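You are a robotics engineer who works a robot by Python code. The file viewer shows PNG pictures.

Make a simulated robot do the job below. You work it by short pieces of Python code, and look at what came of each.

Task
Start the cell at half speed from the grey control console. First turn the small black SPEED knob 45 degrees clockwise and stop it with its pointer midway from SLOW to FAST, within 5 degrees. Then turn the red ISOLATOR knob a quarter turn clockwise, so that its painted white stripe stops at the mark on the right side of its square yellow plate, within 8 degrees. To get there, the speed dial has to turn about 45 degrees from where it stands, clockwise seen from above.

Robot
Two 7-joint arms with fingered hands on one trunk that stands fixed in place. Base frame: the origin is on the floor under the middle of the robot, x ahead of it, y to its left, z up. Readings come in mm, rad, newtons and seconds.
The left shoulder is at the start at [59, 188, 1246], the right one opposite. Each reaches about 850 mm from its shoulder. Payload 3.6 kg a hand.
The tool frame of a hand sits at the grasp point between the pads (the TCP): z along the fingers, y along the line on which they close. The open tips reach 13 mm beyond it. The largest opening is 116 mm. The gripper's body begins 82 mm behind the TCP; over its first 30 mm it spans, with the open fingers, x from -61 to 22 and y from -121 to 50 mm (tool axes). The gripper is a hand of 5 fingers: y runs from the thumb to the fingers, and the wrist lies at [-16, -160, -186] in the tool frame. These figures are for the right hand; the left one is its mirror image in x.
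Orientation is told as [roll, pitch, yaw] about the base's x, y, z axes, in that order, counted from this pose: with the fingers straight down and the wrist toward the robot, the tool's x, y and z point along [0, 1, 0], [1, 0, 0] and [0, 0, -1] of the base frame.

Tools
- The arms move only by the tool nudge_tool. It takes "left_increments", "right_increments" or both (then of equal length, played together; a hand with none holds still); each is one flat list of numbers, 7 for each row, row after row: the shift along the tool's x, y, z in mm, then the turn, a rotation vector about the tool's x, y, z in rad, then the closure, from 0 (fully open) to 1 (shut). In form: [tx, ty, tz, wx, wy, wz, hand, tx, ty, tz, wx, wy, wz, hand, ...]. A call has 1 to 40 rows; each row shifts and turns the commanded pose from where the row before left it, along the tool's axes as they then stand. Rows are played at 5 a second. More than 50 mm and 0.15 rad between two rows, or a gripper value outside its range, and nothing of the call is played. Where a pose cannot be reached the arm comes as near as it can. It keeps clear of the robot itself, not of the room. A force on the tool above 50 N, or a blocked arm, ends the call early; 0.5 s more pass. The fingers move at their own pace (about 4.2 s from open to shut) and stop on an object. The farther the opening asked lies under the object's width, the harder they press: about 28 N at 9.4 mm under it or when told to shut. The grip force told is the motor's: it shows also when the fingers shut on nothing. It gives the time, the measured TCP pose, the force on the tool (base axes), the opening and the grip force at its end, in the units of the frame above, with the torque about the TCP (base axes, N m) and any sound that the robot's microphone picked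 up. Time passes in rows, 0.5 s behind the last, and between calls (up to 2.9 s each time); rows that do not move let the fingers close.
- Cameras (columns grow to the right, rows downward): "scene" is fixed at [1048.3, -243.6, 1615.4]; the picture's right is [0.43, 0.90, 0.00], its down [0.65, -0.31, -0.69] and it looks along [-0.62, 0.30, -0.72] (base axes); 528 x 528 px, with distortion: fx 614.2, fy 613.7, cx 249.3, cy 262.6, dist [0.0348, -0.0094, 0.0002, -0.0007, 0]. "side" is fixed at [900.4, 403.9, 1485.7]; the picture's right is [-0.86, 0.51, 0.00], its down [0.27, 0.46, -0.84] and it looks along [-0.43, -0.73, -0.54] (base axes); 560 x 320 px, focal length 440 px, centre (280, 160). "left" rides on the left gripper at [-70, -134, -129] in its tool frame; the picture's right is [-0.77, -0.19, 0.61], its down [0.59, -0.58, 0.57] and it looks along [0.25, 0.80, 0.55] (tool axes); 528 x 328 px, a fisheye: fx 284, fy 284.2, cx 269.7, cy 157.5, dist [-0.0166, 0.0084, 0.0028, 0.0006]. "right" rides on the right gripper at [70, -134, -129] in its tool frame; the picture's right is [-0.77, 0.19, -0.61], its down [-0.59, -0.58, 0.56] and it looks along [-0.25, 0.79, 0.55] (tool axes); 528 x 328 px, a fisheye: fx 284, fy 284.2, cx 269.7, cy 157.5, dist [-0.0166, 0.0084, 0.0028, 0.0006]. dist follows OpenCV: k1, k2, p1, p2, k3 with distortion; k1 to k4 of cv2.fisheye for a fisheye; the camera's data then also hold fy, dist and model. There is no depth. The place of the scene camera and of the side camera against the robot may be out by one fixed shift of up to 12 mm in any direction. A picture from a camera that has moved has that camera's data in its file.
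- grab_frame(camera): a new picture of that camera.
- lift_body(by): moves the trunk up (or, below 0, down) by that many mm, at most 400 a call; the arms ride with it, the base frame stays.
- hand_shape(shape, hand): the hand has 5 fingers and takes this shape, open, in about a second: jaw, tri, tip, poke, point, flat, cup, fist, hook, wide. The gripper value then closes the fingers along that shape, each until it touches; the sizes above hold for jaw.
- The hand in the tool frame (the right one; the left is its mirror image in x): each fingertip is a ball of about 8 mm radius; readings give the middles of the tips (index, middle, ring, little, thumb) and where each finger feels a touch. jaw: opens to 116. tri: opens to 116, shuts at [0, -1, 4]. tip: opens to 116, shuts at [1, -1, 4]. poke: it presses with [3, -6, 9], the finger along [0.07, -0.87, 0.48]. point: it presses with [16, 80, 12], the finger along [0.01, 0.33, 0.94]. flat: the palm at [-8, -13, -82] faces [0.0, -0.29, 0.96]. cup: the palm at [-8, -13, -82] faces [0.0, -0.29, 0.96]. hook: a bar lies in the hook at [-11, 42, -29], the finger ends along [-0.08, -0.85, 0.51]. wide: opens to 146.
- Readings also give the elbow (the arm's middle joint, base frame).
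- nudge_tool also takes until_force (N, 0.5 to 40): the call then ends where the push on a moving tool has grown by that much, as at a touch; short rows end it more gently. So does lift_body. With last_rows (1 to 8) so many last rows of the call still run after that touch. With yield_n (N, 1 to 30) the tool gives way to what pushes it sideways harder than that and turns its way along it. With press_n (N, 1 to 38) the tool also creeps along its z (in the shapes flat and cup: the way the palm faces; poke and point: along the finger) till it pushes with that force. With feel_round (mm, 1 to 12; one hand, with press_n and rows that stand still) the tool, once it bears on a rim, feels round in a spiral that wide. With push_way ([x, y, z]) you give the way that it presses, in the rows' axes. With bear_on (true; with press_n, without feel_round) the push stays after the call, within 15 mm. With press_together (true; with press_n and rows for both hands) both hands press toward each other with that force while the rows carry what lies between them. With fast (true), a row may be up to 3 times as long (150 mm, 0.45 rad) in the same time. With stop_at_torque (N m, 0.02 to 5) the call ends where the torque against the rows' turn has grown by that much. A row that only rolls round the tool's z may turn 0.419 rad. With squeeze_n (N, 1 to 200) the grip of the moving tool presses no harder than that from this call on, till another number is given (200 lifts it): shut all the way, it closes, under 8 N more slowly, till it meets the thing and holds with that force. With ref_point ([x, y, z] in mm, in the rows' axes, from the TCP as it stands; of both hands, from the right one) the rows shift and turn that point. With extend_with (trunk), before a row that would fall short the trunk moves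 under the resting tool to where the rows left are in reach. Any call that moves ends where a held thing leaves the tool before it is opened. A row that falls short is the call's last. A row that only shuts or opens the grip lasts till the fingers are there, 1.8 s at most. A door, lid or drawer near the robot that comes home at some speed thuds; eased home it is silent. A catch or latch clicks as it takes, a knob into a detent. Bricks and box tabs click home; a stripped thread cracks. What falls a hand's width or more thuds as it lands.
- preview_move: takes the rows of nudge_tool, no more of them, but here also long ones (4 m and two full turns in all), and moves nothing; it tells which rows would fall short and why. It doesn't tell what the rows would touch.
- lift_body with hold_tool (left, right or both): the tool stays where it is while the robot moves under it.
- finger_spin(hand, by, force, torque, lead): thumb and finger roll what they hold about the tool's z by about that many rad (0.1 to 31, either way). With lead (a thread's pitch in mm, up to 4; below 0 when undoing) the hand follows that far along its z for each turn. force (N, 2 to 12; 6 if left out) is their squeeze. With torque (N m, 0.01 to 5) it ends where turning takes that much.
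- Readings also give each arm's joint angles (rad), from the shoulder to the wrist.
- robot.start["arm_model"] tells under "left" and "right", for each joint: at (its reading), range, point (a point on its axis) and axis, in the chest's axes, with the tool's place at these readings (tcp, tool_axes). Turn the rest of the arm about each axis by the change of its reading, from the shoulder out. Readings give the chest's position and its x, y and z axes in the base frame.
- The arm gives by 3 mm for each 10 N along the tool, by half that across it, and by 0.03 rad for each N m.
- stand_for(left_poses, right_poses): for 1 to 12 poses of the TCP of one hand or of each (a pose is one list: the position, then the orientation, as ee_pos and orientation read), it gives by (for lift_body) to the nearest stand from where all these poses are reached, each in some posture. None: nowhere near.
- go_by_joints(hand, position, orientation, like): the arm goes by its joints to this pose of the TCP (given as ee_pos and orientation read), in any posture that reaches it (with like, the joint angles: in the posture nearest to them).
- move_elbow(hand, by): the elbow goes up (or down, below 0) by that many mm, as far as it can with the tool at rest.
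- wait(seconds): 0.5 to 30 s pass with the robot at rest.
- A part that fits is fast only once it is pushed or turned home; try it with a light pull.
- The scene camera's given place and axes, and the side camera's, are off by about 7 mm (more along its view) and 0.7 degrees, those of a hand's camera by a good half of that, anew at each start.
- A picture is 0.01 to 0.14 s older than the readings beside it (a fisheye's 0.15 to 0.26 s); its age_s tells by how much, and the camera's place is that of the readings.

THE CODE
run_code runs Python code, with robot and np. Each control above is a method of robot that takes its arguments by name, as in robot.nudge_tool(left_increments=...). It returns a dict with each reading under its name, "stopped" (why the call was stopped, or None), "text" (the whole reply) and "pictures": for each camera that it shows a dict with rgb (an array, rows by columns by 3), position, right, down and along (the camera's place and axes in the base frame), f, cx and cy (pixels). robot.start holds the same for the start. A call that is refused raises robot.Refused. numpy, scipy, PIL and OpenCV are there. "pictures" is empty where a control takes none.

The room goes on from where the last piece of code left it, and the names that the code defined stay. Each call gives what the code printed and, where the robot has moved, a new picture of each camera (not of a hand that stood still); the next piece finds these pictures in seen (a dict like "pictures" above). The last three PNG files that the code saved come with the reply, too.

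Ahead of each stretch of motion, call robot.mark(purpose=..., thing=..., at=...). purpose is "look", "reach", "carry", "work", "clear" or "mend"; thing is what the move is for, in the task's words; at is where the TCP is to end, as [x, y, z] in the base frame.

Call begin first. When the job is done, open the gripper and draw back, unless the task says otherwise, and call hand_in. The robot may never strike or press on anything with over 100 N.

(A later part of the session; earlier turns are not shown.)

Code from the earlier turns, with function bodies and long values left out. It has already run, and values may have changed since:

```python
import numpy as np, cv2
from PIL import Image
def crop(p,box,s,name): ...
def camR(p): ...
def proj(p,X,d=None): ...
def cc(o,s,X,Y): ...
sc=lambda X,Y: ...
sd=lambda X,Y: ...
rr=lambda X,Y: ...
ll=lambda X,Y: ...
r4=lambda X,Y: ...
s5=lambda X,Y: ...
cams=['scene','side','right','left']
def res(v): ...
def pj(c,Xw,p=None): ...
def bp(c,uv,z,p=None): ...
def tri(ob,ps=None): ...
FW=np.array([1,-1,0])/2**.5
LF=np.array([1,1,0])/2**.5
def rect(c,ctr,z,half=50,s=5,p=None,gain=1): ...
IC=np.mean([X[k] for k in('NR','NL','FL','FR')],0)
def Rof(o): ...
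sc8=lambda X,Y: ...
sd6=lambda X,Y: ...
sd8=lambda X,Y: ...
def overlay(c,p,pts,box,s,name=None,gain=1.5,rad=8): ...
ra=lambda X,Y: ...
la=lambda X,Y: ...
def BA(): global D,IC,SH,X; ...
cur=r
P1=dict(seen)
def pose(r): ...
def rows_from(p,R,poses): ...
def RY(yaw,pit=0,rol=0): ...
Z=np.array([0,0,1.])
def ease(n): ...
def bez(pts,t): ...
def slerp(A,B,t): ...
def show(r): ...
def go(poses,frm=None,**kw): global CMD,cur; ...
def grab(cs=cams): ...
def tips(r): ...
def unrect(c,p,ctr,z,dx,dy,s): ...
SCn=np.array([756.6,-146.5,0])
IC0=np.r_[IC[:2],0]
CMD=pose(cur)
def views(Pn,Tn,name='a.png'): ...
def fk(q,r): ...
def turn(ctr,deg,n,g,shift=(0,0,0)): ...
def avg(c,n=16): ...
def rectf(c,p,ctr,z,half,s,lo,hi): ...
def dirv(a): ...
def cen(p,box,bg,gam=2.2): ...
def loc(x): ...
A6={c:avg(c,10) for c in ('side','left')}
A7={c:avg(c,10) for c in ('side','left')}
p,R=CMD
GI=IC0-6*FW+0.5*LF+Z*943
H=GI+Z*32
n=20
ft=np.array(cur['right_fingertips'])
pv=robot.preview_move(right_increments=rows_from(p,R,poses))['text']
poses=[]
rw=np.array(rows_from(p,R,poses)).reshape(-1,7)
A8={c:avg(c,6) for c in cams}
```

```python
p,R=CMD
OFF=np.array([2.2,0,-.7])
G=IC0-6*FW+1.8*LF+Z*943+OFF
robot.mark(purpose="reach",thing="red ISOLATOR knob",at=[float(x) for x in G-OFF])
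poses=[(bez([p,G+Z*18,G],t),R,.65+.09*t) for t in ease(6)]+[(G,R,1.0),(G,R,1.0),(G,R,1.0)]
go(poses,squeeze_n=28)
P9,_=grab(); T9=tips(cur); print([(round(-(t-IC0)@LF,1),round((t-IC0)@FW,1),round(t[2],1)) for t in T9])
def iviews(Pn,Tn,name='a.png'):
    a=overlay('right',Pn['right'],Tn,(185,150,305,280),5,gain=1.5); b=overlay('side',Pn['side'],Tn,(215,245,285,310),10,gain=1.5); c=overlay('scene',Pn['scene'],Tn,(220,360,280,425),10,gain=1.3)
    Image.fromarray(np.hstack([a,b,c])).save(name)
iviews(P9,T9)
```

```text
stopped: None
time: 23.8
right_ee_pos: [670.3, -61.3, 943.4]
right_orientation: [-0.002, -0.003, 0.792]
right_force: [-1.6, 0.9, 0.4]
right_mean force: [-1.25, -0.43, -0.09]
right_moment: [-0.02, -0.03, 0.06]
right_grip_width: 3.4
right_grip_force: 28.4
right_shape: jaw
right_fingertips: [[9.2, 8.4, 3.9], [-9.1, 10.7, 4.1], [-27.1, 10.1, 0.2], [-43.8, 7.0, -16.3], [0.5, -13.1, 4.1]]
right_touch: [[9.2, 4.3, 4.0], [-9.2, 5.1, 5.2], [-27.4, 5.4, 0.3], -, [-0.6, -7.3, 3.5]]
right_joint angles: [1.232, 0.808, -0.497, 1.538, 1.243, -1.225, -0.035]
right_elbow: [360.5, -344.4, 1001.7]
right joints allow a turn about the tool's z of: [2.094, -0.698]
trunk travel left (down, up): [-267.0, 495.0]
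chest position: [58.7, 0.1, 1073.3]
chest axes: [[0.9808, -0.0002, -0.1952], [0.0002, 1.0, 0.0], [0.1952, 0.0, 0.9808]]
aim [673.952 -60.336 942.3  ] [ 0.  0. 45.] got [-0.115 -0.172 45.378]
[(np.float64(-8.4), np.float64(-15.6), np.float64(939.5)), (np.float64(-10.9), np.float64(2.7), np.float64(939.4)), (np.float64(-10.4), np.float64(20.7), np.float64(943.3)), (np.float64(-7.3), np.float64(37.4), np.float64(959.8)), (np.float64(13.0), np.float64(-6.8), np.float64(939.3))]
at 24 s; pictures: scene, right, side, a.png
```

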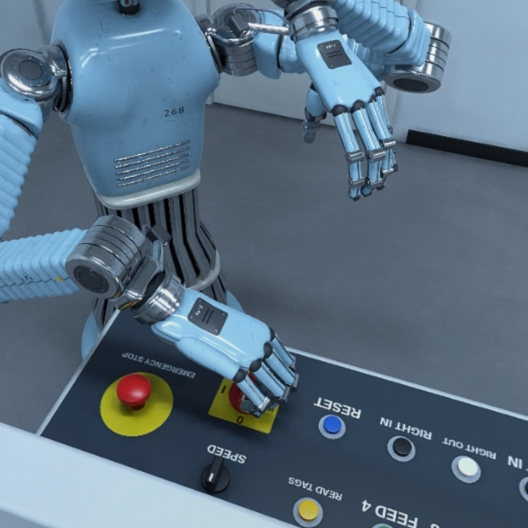

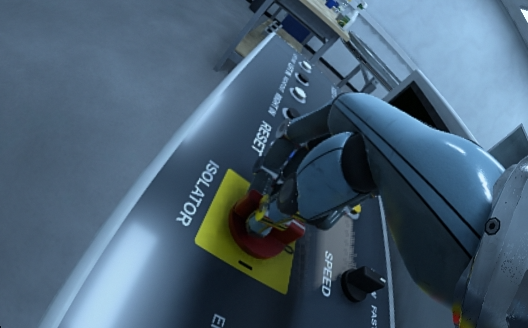

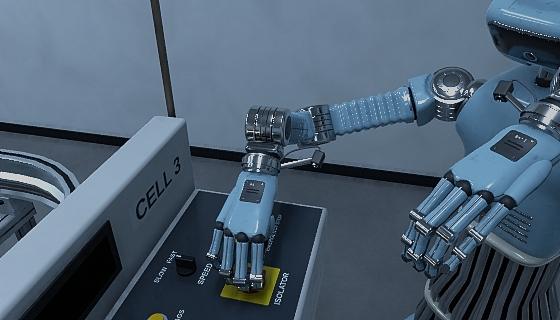

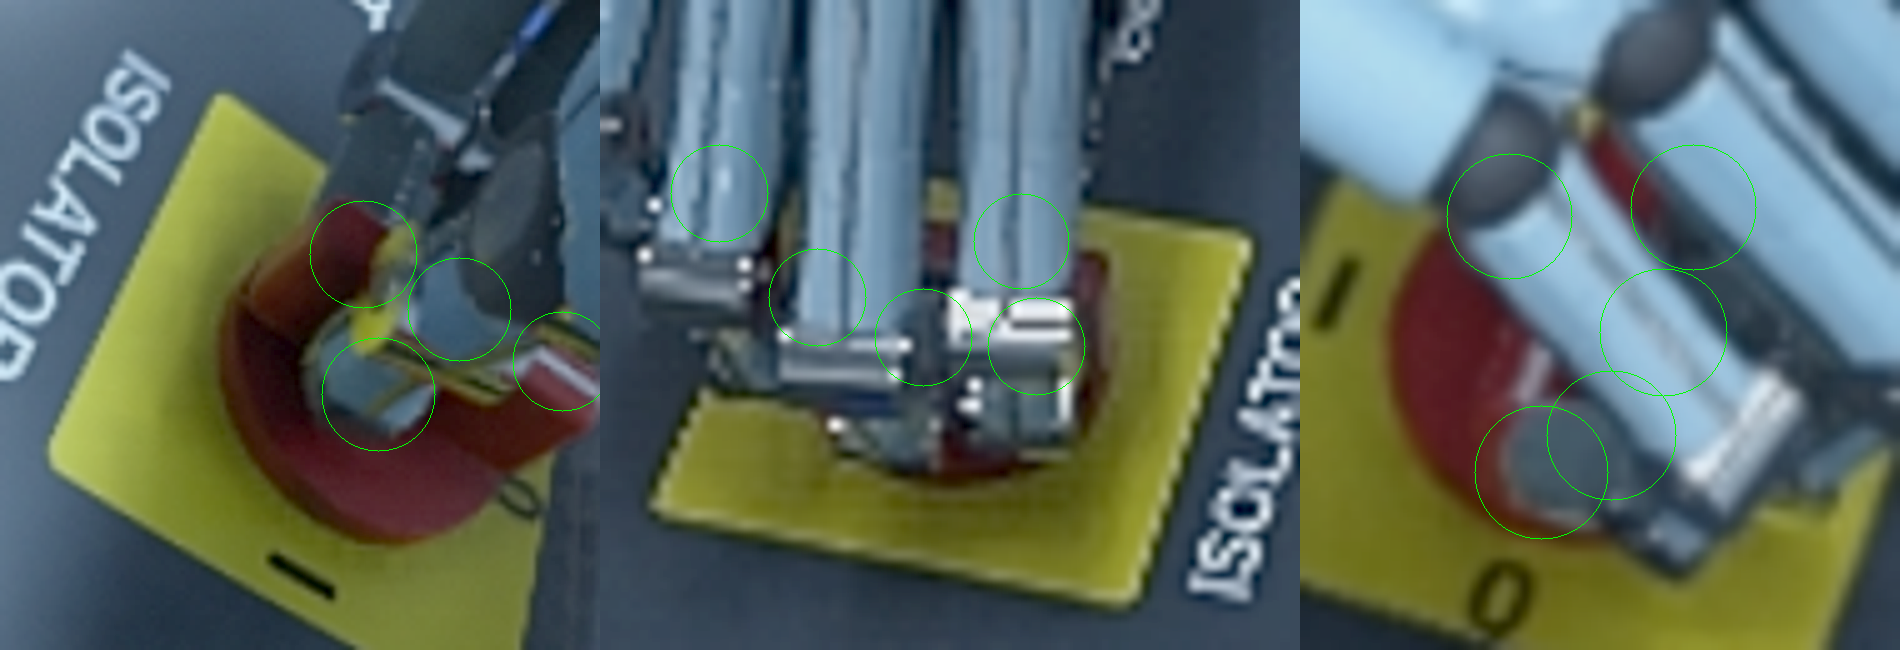

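```python
poses=turn(IC0+[3.3,.6,0],90,18,1.0,shift=(-3.2,0,0))
print(robot.preview_move(right_increments=rows_from(*CMD,poses))['text'])
robot.mark(purpose="work",thing="red ISOLATOR knob",at=[float(x) for x in poses[-1][0]])
go(poses,stop_at_torque=1.5)
P10,_=grab(); T10=tips(cur); print([(round(-(t-IC0)@LF,1),round((t-IC0)@FW,1),round(t[2],1)) for t in T10]); iviews(P10,T10)
Image.fromarray(np.hstack([rect(c,IC,950.4,45,5,p=P10[c],gain=1.5) for c in cams])).save('b.png')
```

```text
every row is in reach
right fingertips at the last pose, as now bent (base frame): [[691.0, -61.0, 939.0], [679.0, -74.0, 939.0], [666.0, -87.0, 943.0], [652.0, -97.0, 959.0], [669.0, -52.0, 939.0]]
stopped: None
time: 27.8
right_ee_pos: [681.1, -61.7, 943.8]
right_orientation: [0.004, -0.008, -0.778]
right_force: [8.6, 0.8, 0.4]
right_moment: [-0.01, -0.01, 0.2]
right_grip_width: 4.3
right_grip_force: 27.9
right_shape: jaw
right_fingertips: [[9.2, 10.3, 4.1], [-10.1, 11.2, 4.1], [-26.4, 11.1, -0.9], [-43.8, 7.0, -16.3], [1.1, -12.1, 4.7]]
right_touch: [[8.6, 6.2, 4.4], [-10.3, 5.7, 4.3], [-27.5, 6.4, 0.0], -, [1.0, -6.9, 4.4]]
right_joint angles: [1.616, 0.473, -0.972, 1.344, 0.527, -2.004, 1.623]
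right_elbow: [416.6, -205.5, 1061.1]
right joints allow a turn about the tool's z of: [0.524, -2.269]
trunk travel left (down, up): [-267.0, 495.0]
chest position: [59.2, 0.6, 1072.8]
chest axes: [[0.9806, 0.0004, -0.1961], [-0.0004, 1.0, -0.0003], [0.1961, 0.0003, 0.9806]]
heard: click
aim [679.738 -61.182 942.3  ] [  0.   0. -45.] got [  0.229  -0.458 -44.576]
[(np.float64(-16.7), np.float64(11.8), np.float64(939.8)), (np.float64(2.6), np.float64(12.9), np.float64(939.7)), (np.float64(18.9), np.float64(12.9), np.float64(944.7)), (np.float64(36.4), np.float64(8.8), np.float64(960.0)), (np.float64(-8.5), np.float64(-10.5), np.float64(939.0))]
at 28 s; pictures: scene, right, side, a.png, b.png
```

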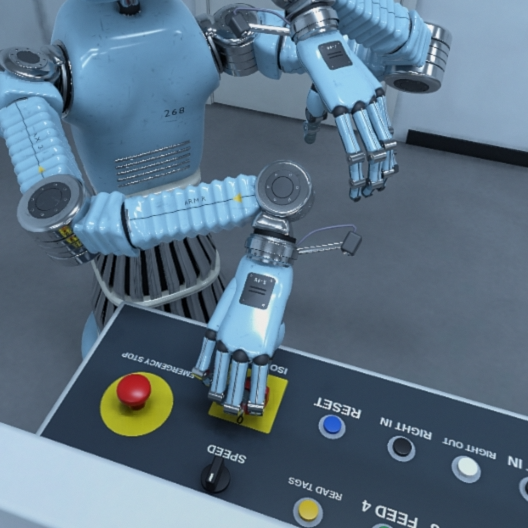

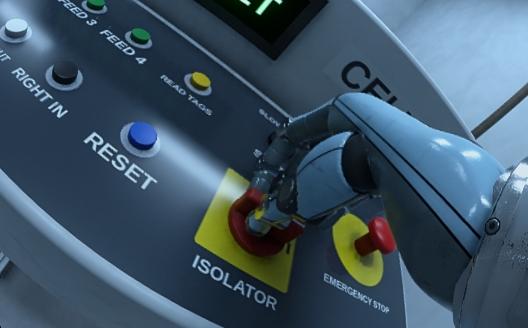

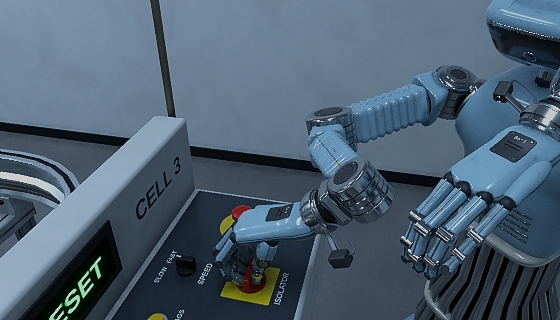

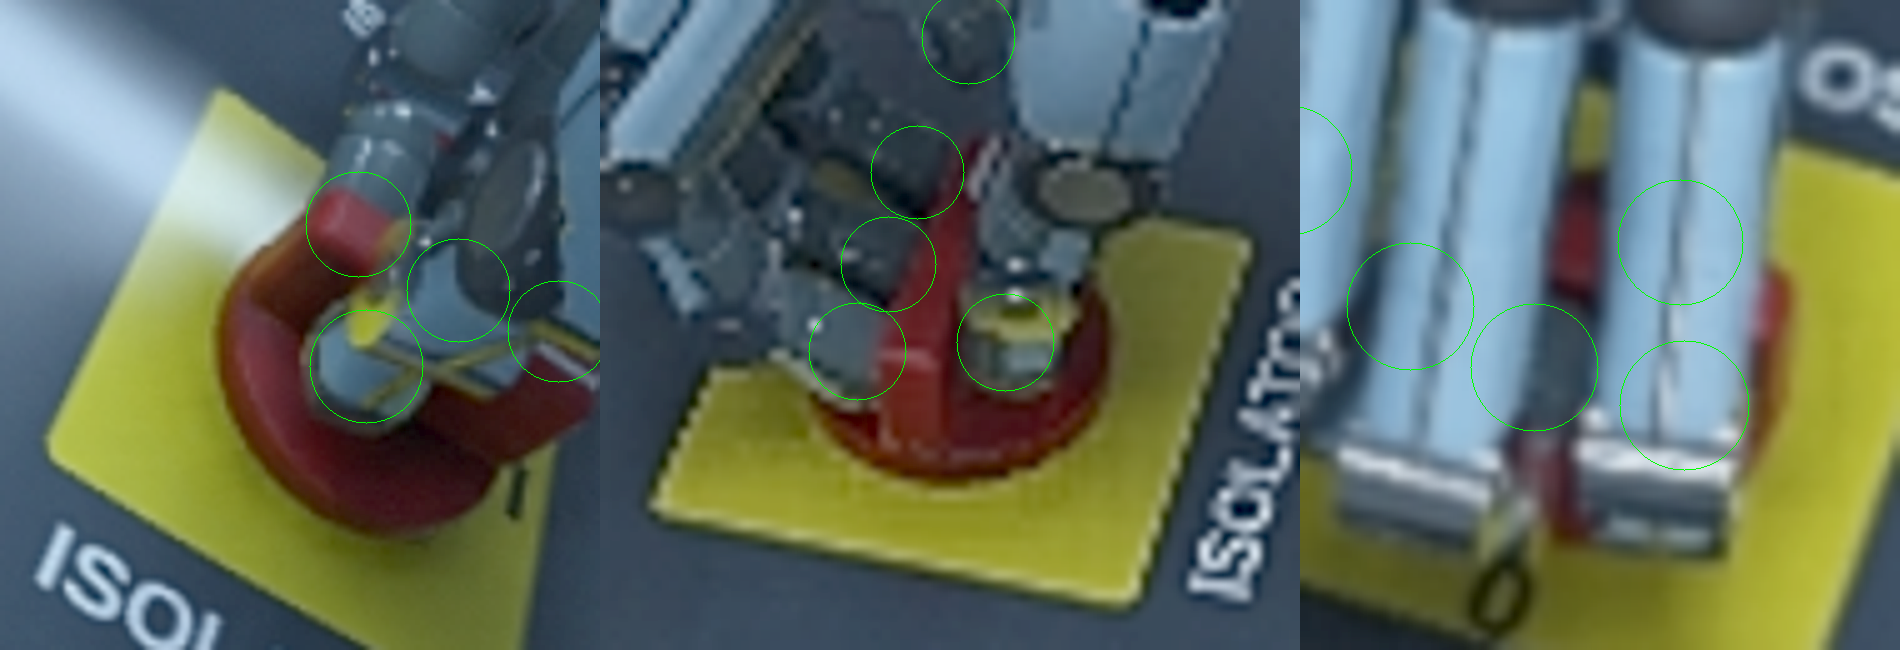

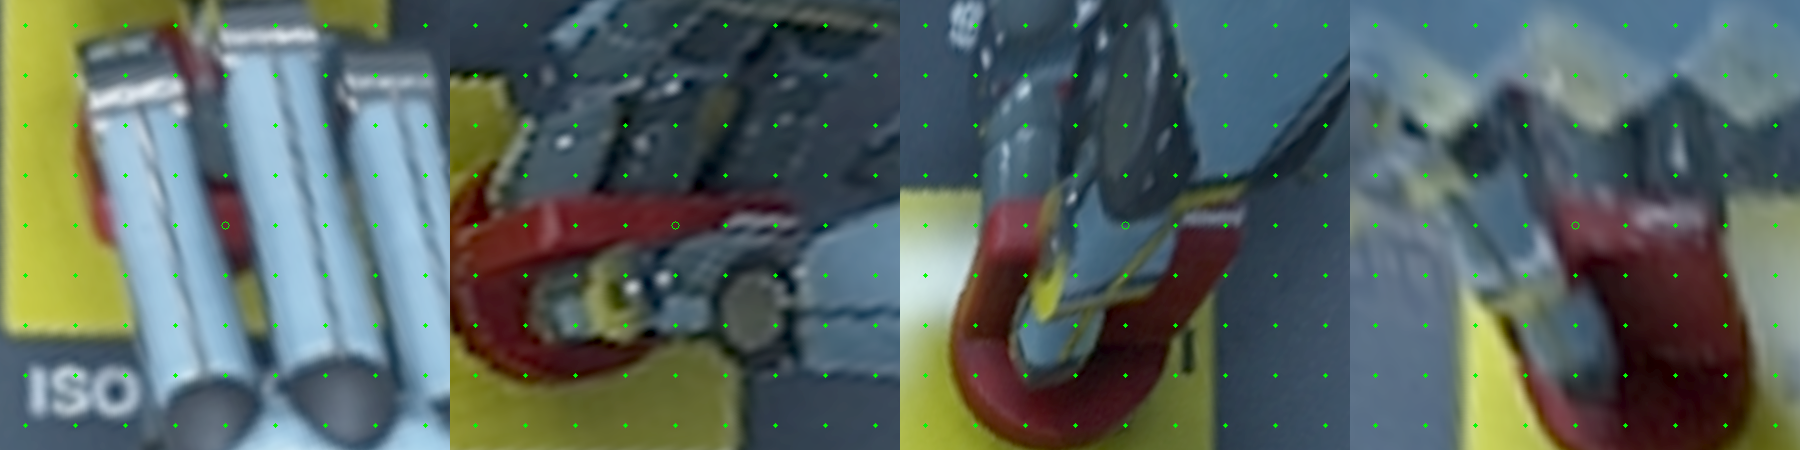

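```python
p,R=CMD
robot.mark(purpose="clear",thing="red ISOLATOR knob",at=[float(x) for x in p])
go([(p,R,.75)])
P11,_=grab()
Image.fromarray(np.hstack([rect(c,IC,950.4,45,5,p=P11[c],gain=1.5) for c in cams])).save('e.png')
```

```text
stopped: None
time: 30.1
right_ee_pos: [680.0, -62.7, 943.2]
right_orientation: [0.005, -0.01, -0.779]
right_force: [-0.2, 0.2, -0.3]
right_mean force: [1.19, 0.57, -0.4]
right_moment: [-0.02, -0.03, -0.02]
right_grip_width: 28.8
right_grip_force: 0.0
right_shape: jaw
right_fingertips: [[7.7, 22.8, 5.2], [-10.7, 21.8, 3.9], [-27.4, 22.6, 0.3], [-44.3, 27.1, -15.8], [-0.2, -23.7, 3.9]]
right_joint angles: [1.616, 0.473, -0.974, 1.342, 0.524, -2.0, 1.623]
right_elbow: [412.3, -204.7, 1060.9]
right joints allow a turn about the tool's z of: [0.524, -2.269]
trunk travel left (down, up): [-266.0, 496.0]
chest position: [58.1, 0.3, 1074.5]
chest axes: [[0.9808, -0.0002, -0.1951], [0.0002, 1.0, -0.0002], [0.1951, 0.0001, 0.9808]]
aim [679.738 -61.182 942.3  ] [  0.   0. -45.] got [  0.286  -0.573 -44.633]
at 30 s; pictures: scene, right, side, e.png
```

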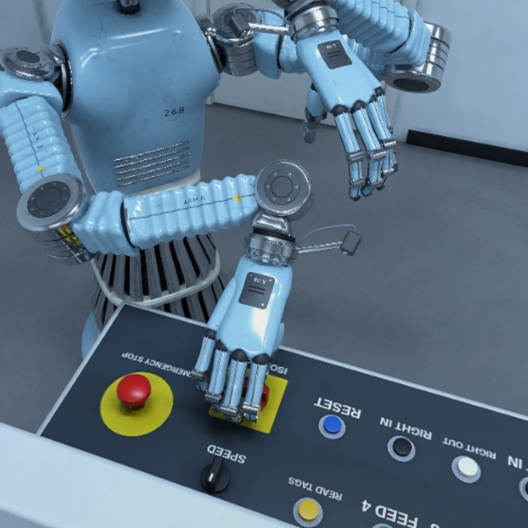

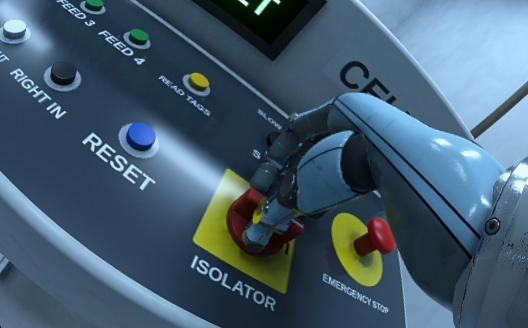

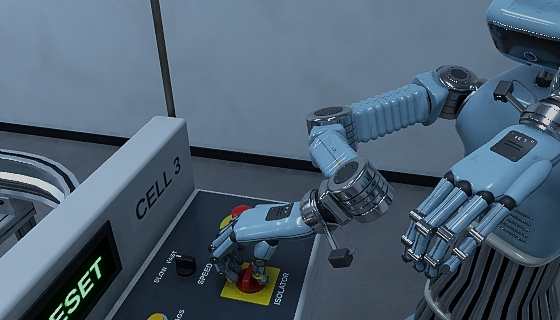

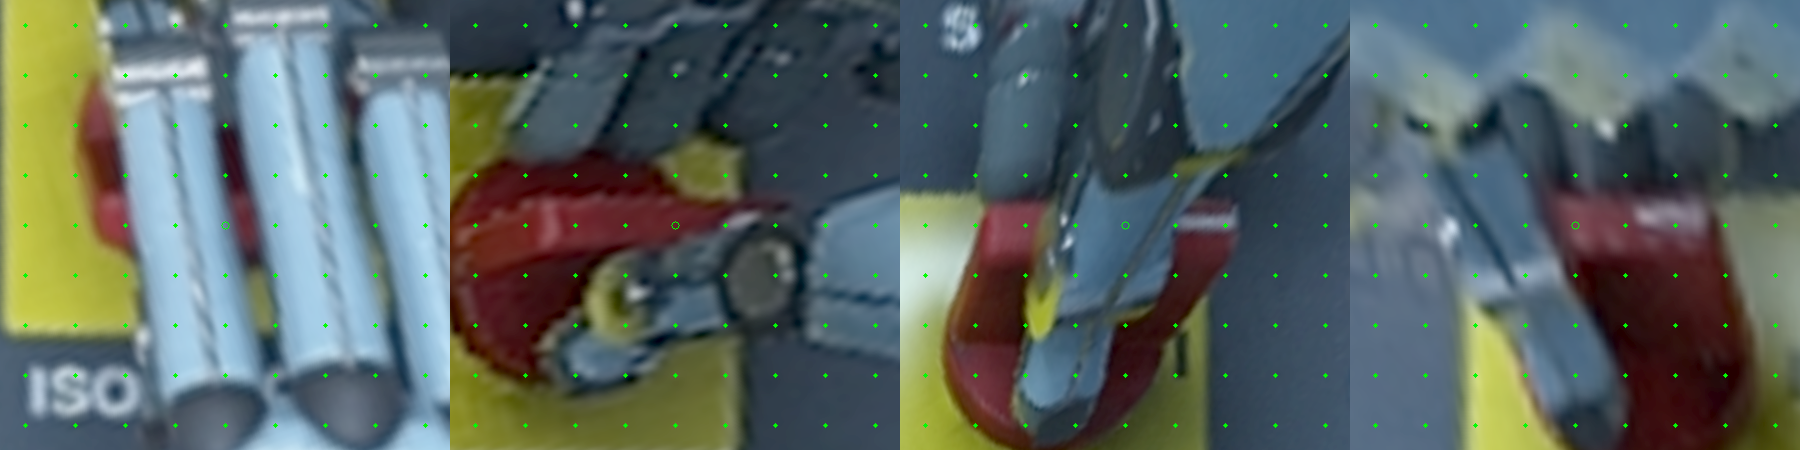

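```python
p,R=CMD
E=np.array([560,-250,1070.]); n=16
poses=[(bez([p,p+Z*60,p+Z*105+[-15,-25,0],E],t),slerp(R,RY(0),t),max(0,.75*(1-(i+1)/15))) for i,t in enumerate(ease(n))]
pv=robot.preview_move(right_increments=rows_from(p,R,poses))['text']; print(pv)
if pv.startswith('every row'):
    robot.mark(purpose="clear",thing="red ISOLATOR knob",at=[float(x) for x in E]); go(poses)
    A12={c:avg(c,6) for c in cams}
    Image.fromarray(np.vstack([np.hstack([rect(c,IC,950.4,45,5,p=A12[c],gain=1.3) for c in cams]),np.hstack([rect(c,SCn,950.4,25,9,p=A12[c],gain=1.9) for c in cams])])).save('f.png')
    crop(A12['scene'],(170,340,330,510),6,'g.png')
```

```text
every row is in reach
right fingertips at the last pose, as now bent (base frame): [[581.0, -242.0, 1066.0], [580.0, -260.0, 1067.0], [581.0, -277.0, 1071.0], [584.0, -294.0, 1087.0], [535.0, -250.0, 1067.0]]
stopped: None
time: 33.9
right_ee_pos: [558.8, -250.4, 1069.8]
right_orientation: [-0.002, -0.007, 0.004]
right_force: [-0.7, 0.1, -0.4]
right_moment: [0.01, 0.01, -0.03]
right_grip_width: 115.8
right_grip_force: 0.2
right_shape: jaw
right_fingertips: [[8.4, 65.8, 5.1], [-10.0, 65.5, 5.1], [-27.9, 66.2, -0.3], [-43.7, 65.4, -19.2], [-0.7, -66.6, 3.9]]
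right_joint angles: [1.319, 1.574, -0.529, 2.086, 1.316, -1.405, 0.887]
right_elbow: [222.7, -469.4, 1140.1]
right joints allow a turn about the tool's z of: [2.094, -1.745]
trunk travel left (down, up): [-266.0, 496.0]
chest position: [59.5, -0.2, 1072.7]
chest axes: [[0.9806, 0.0001, -0.196], [-0.0001, 1.0, 0.0], [0.196, 0.0, 0.9806]]
aim [ 560. -250. 1070.] [0. 0. 0.] got [-0.115 -0.401  0.229]
at 34 s; pictures: scene, right, side, f.png, g.png
```

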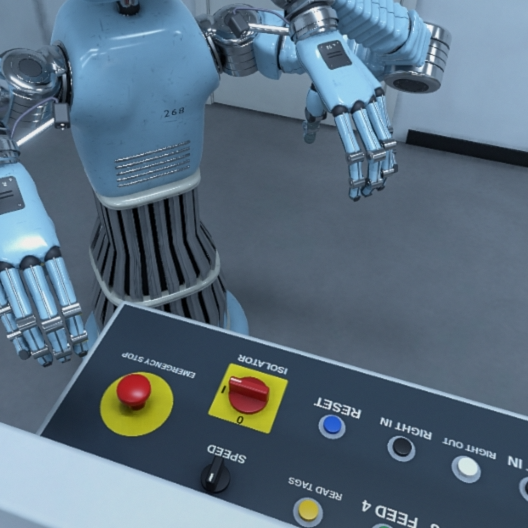

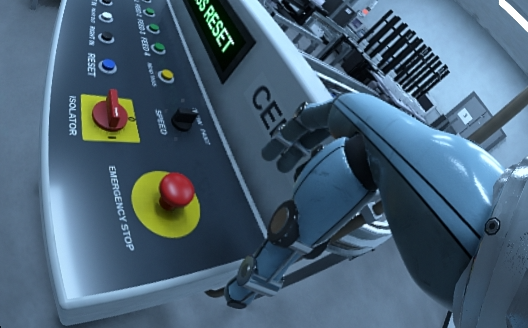

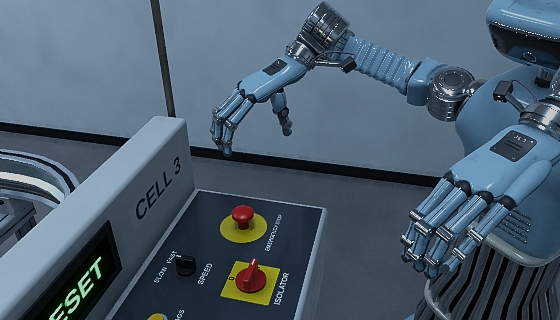

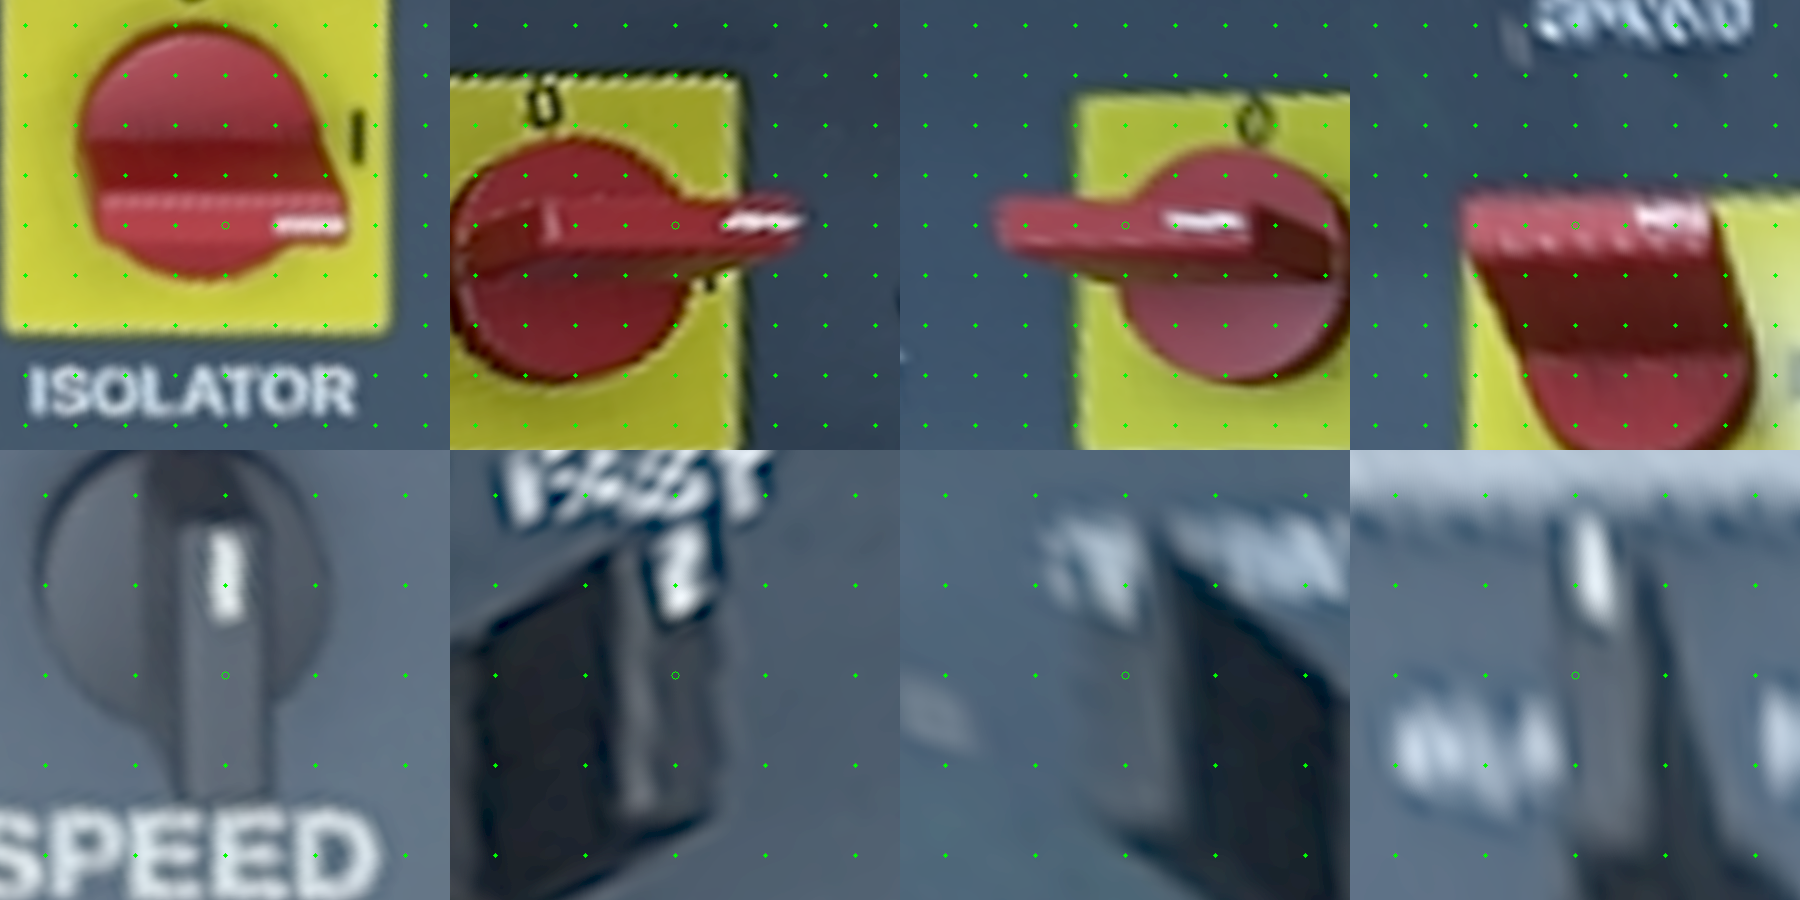

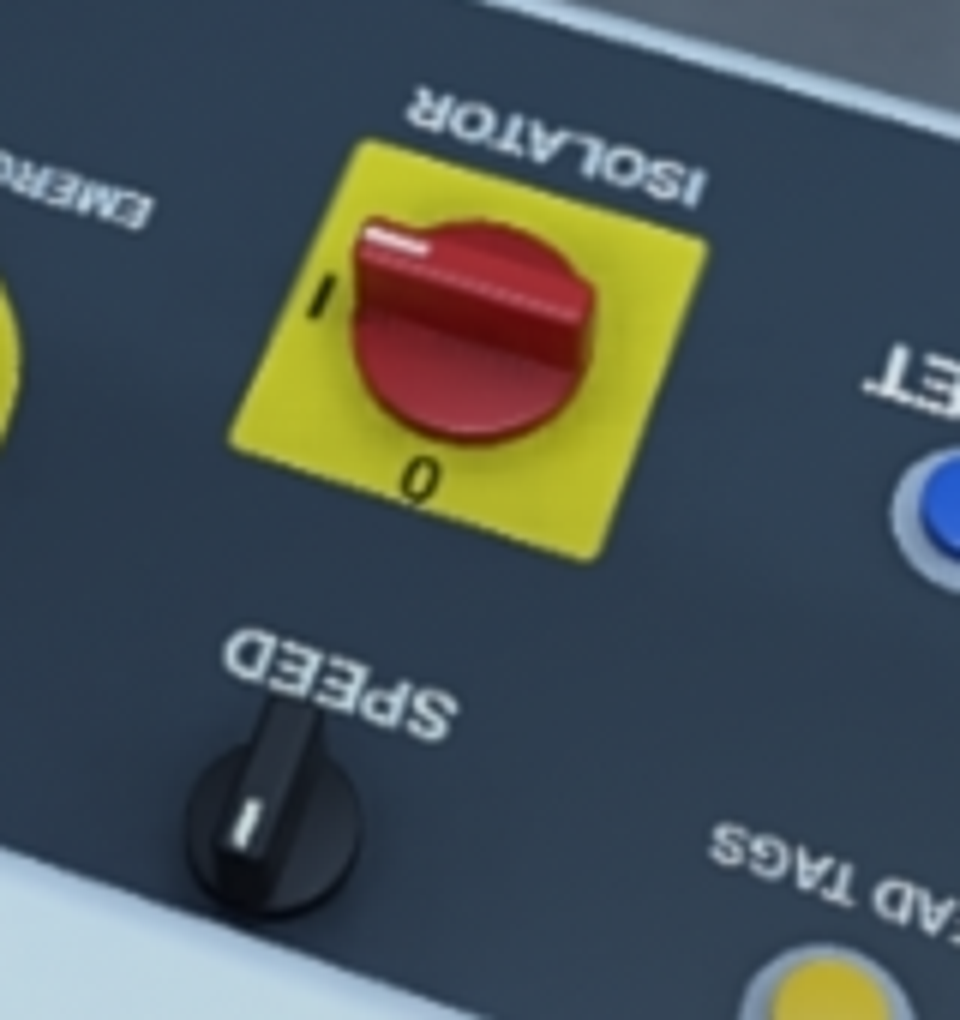

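```python
crop(A12['left'],(230,0,528,150),5,'h.png')
```

```text
at 34 s; pictures: h.png
```

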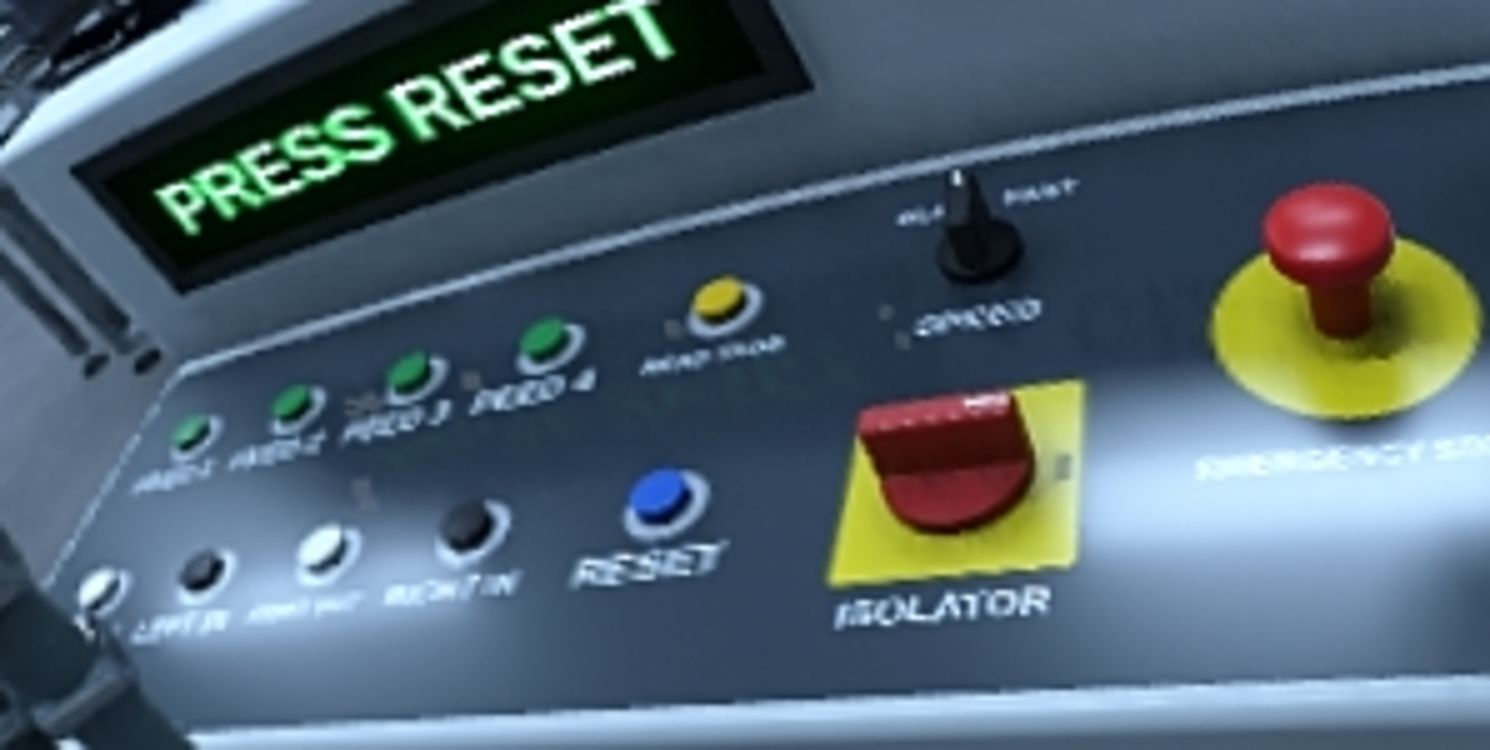

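Request:
hand_in()

```text
Handed in.
```

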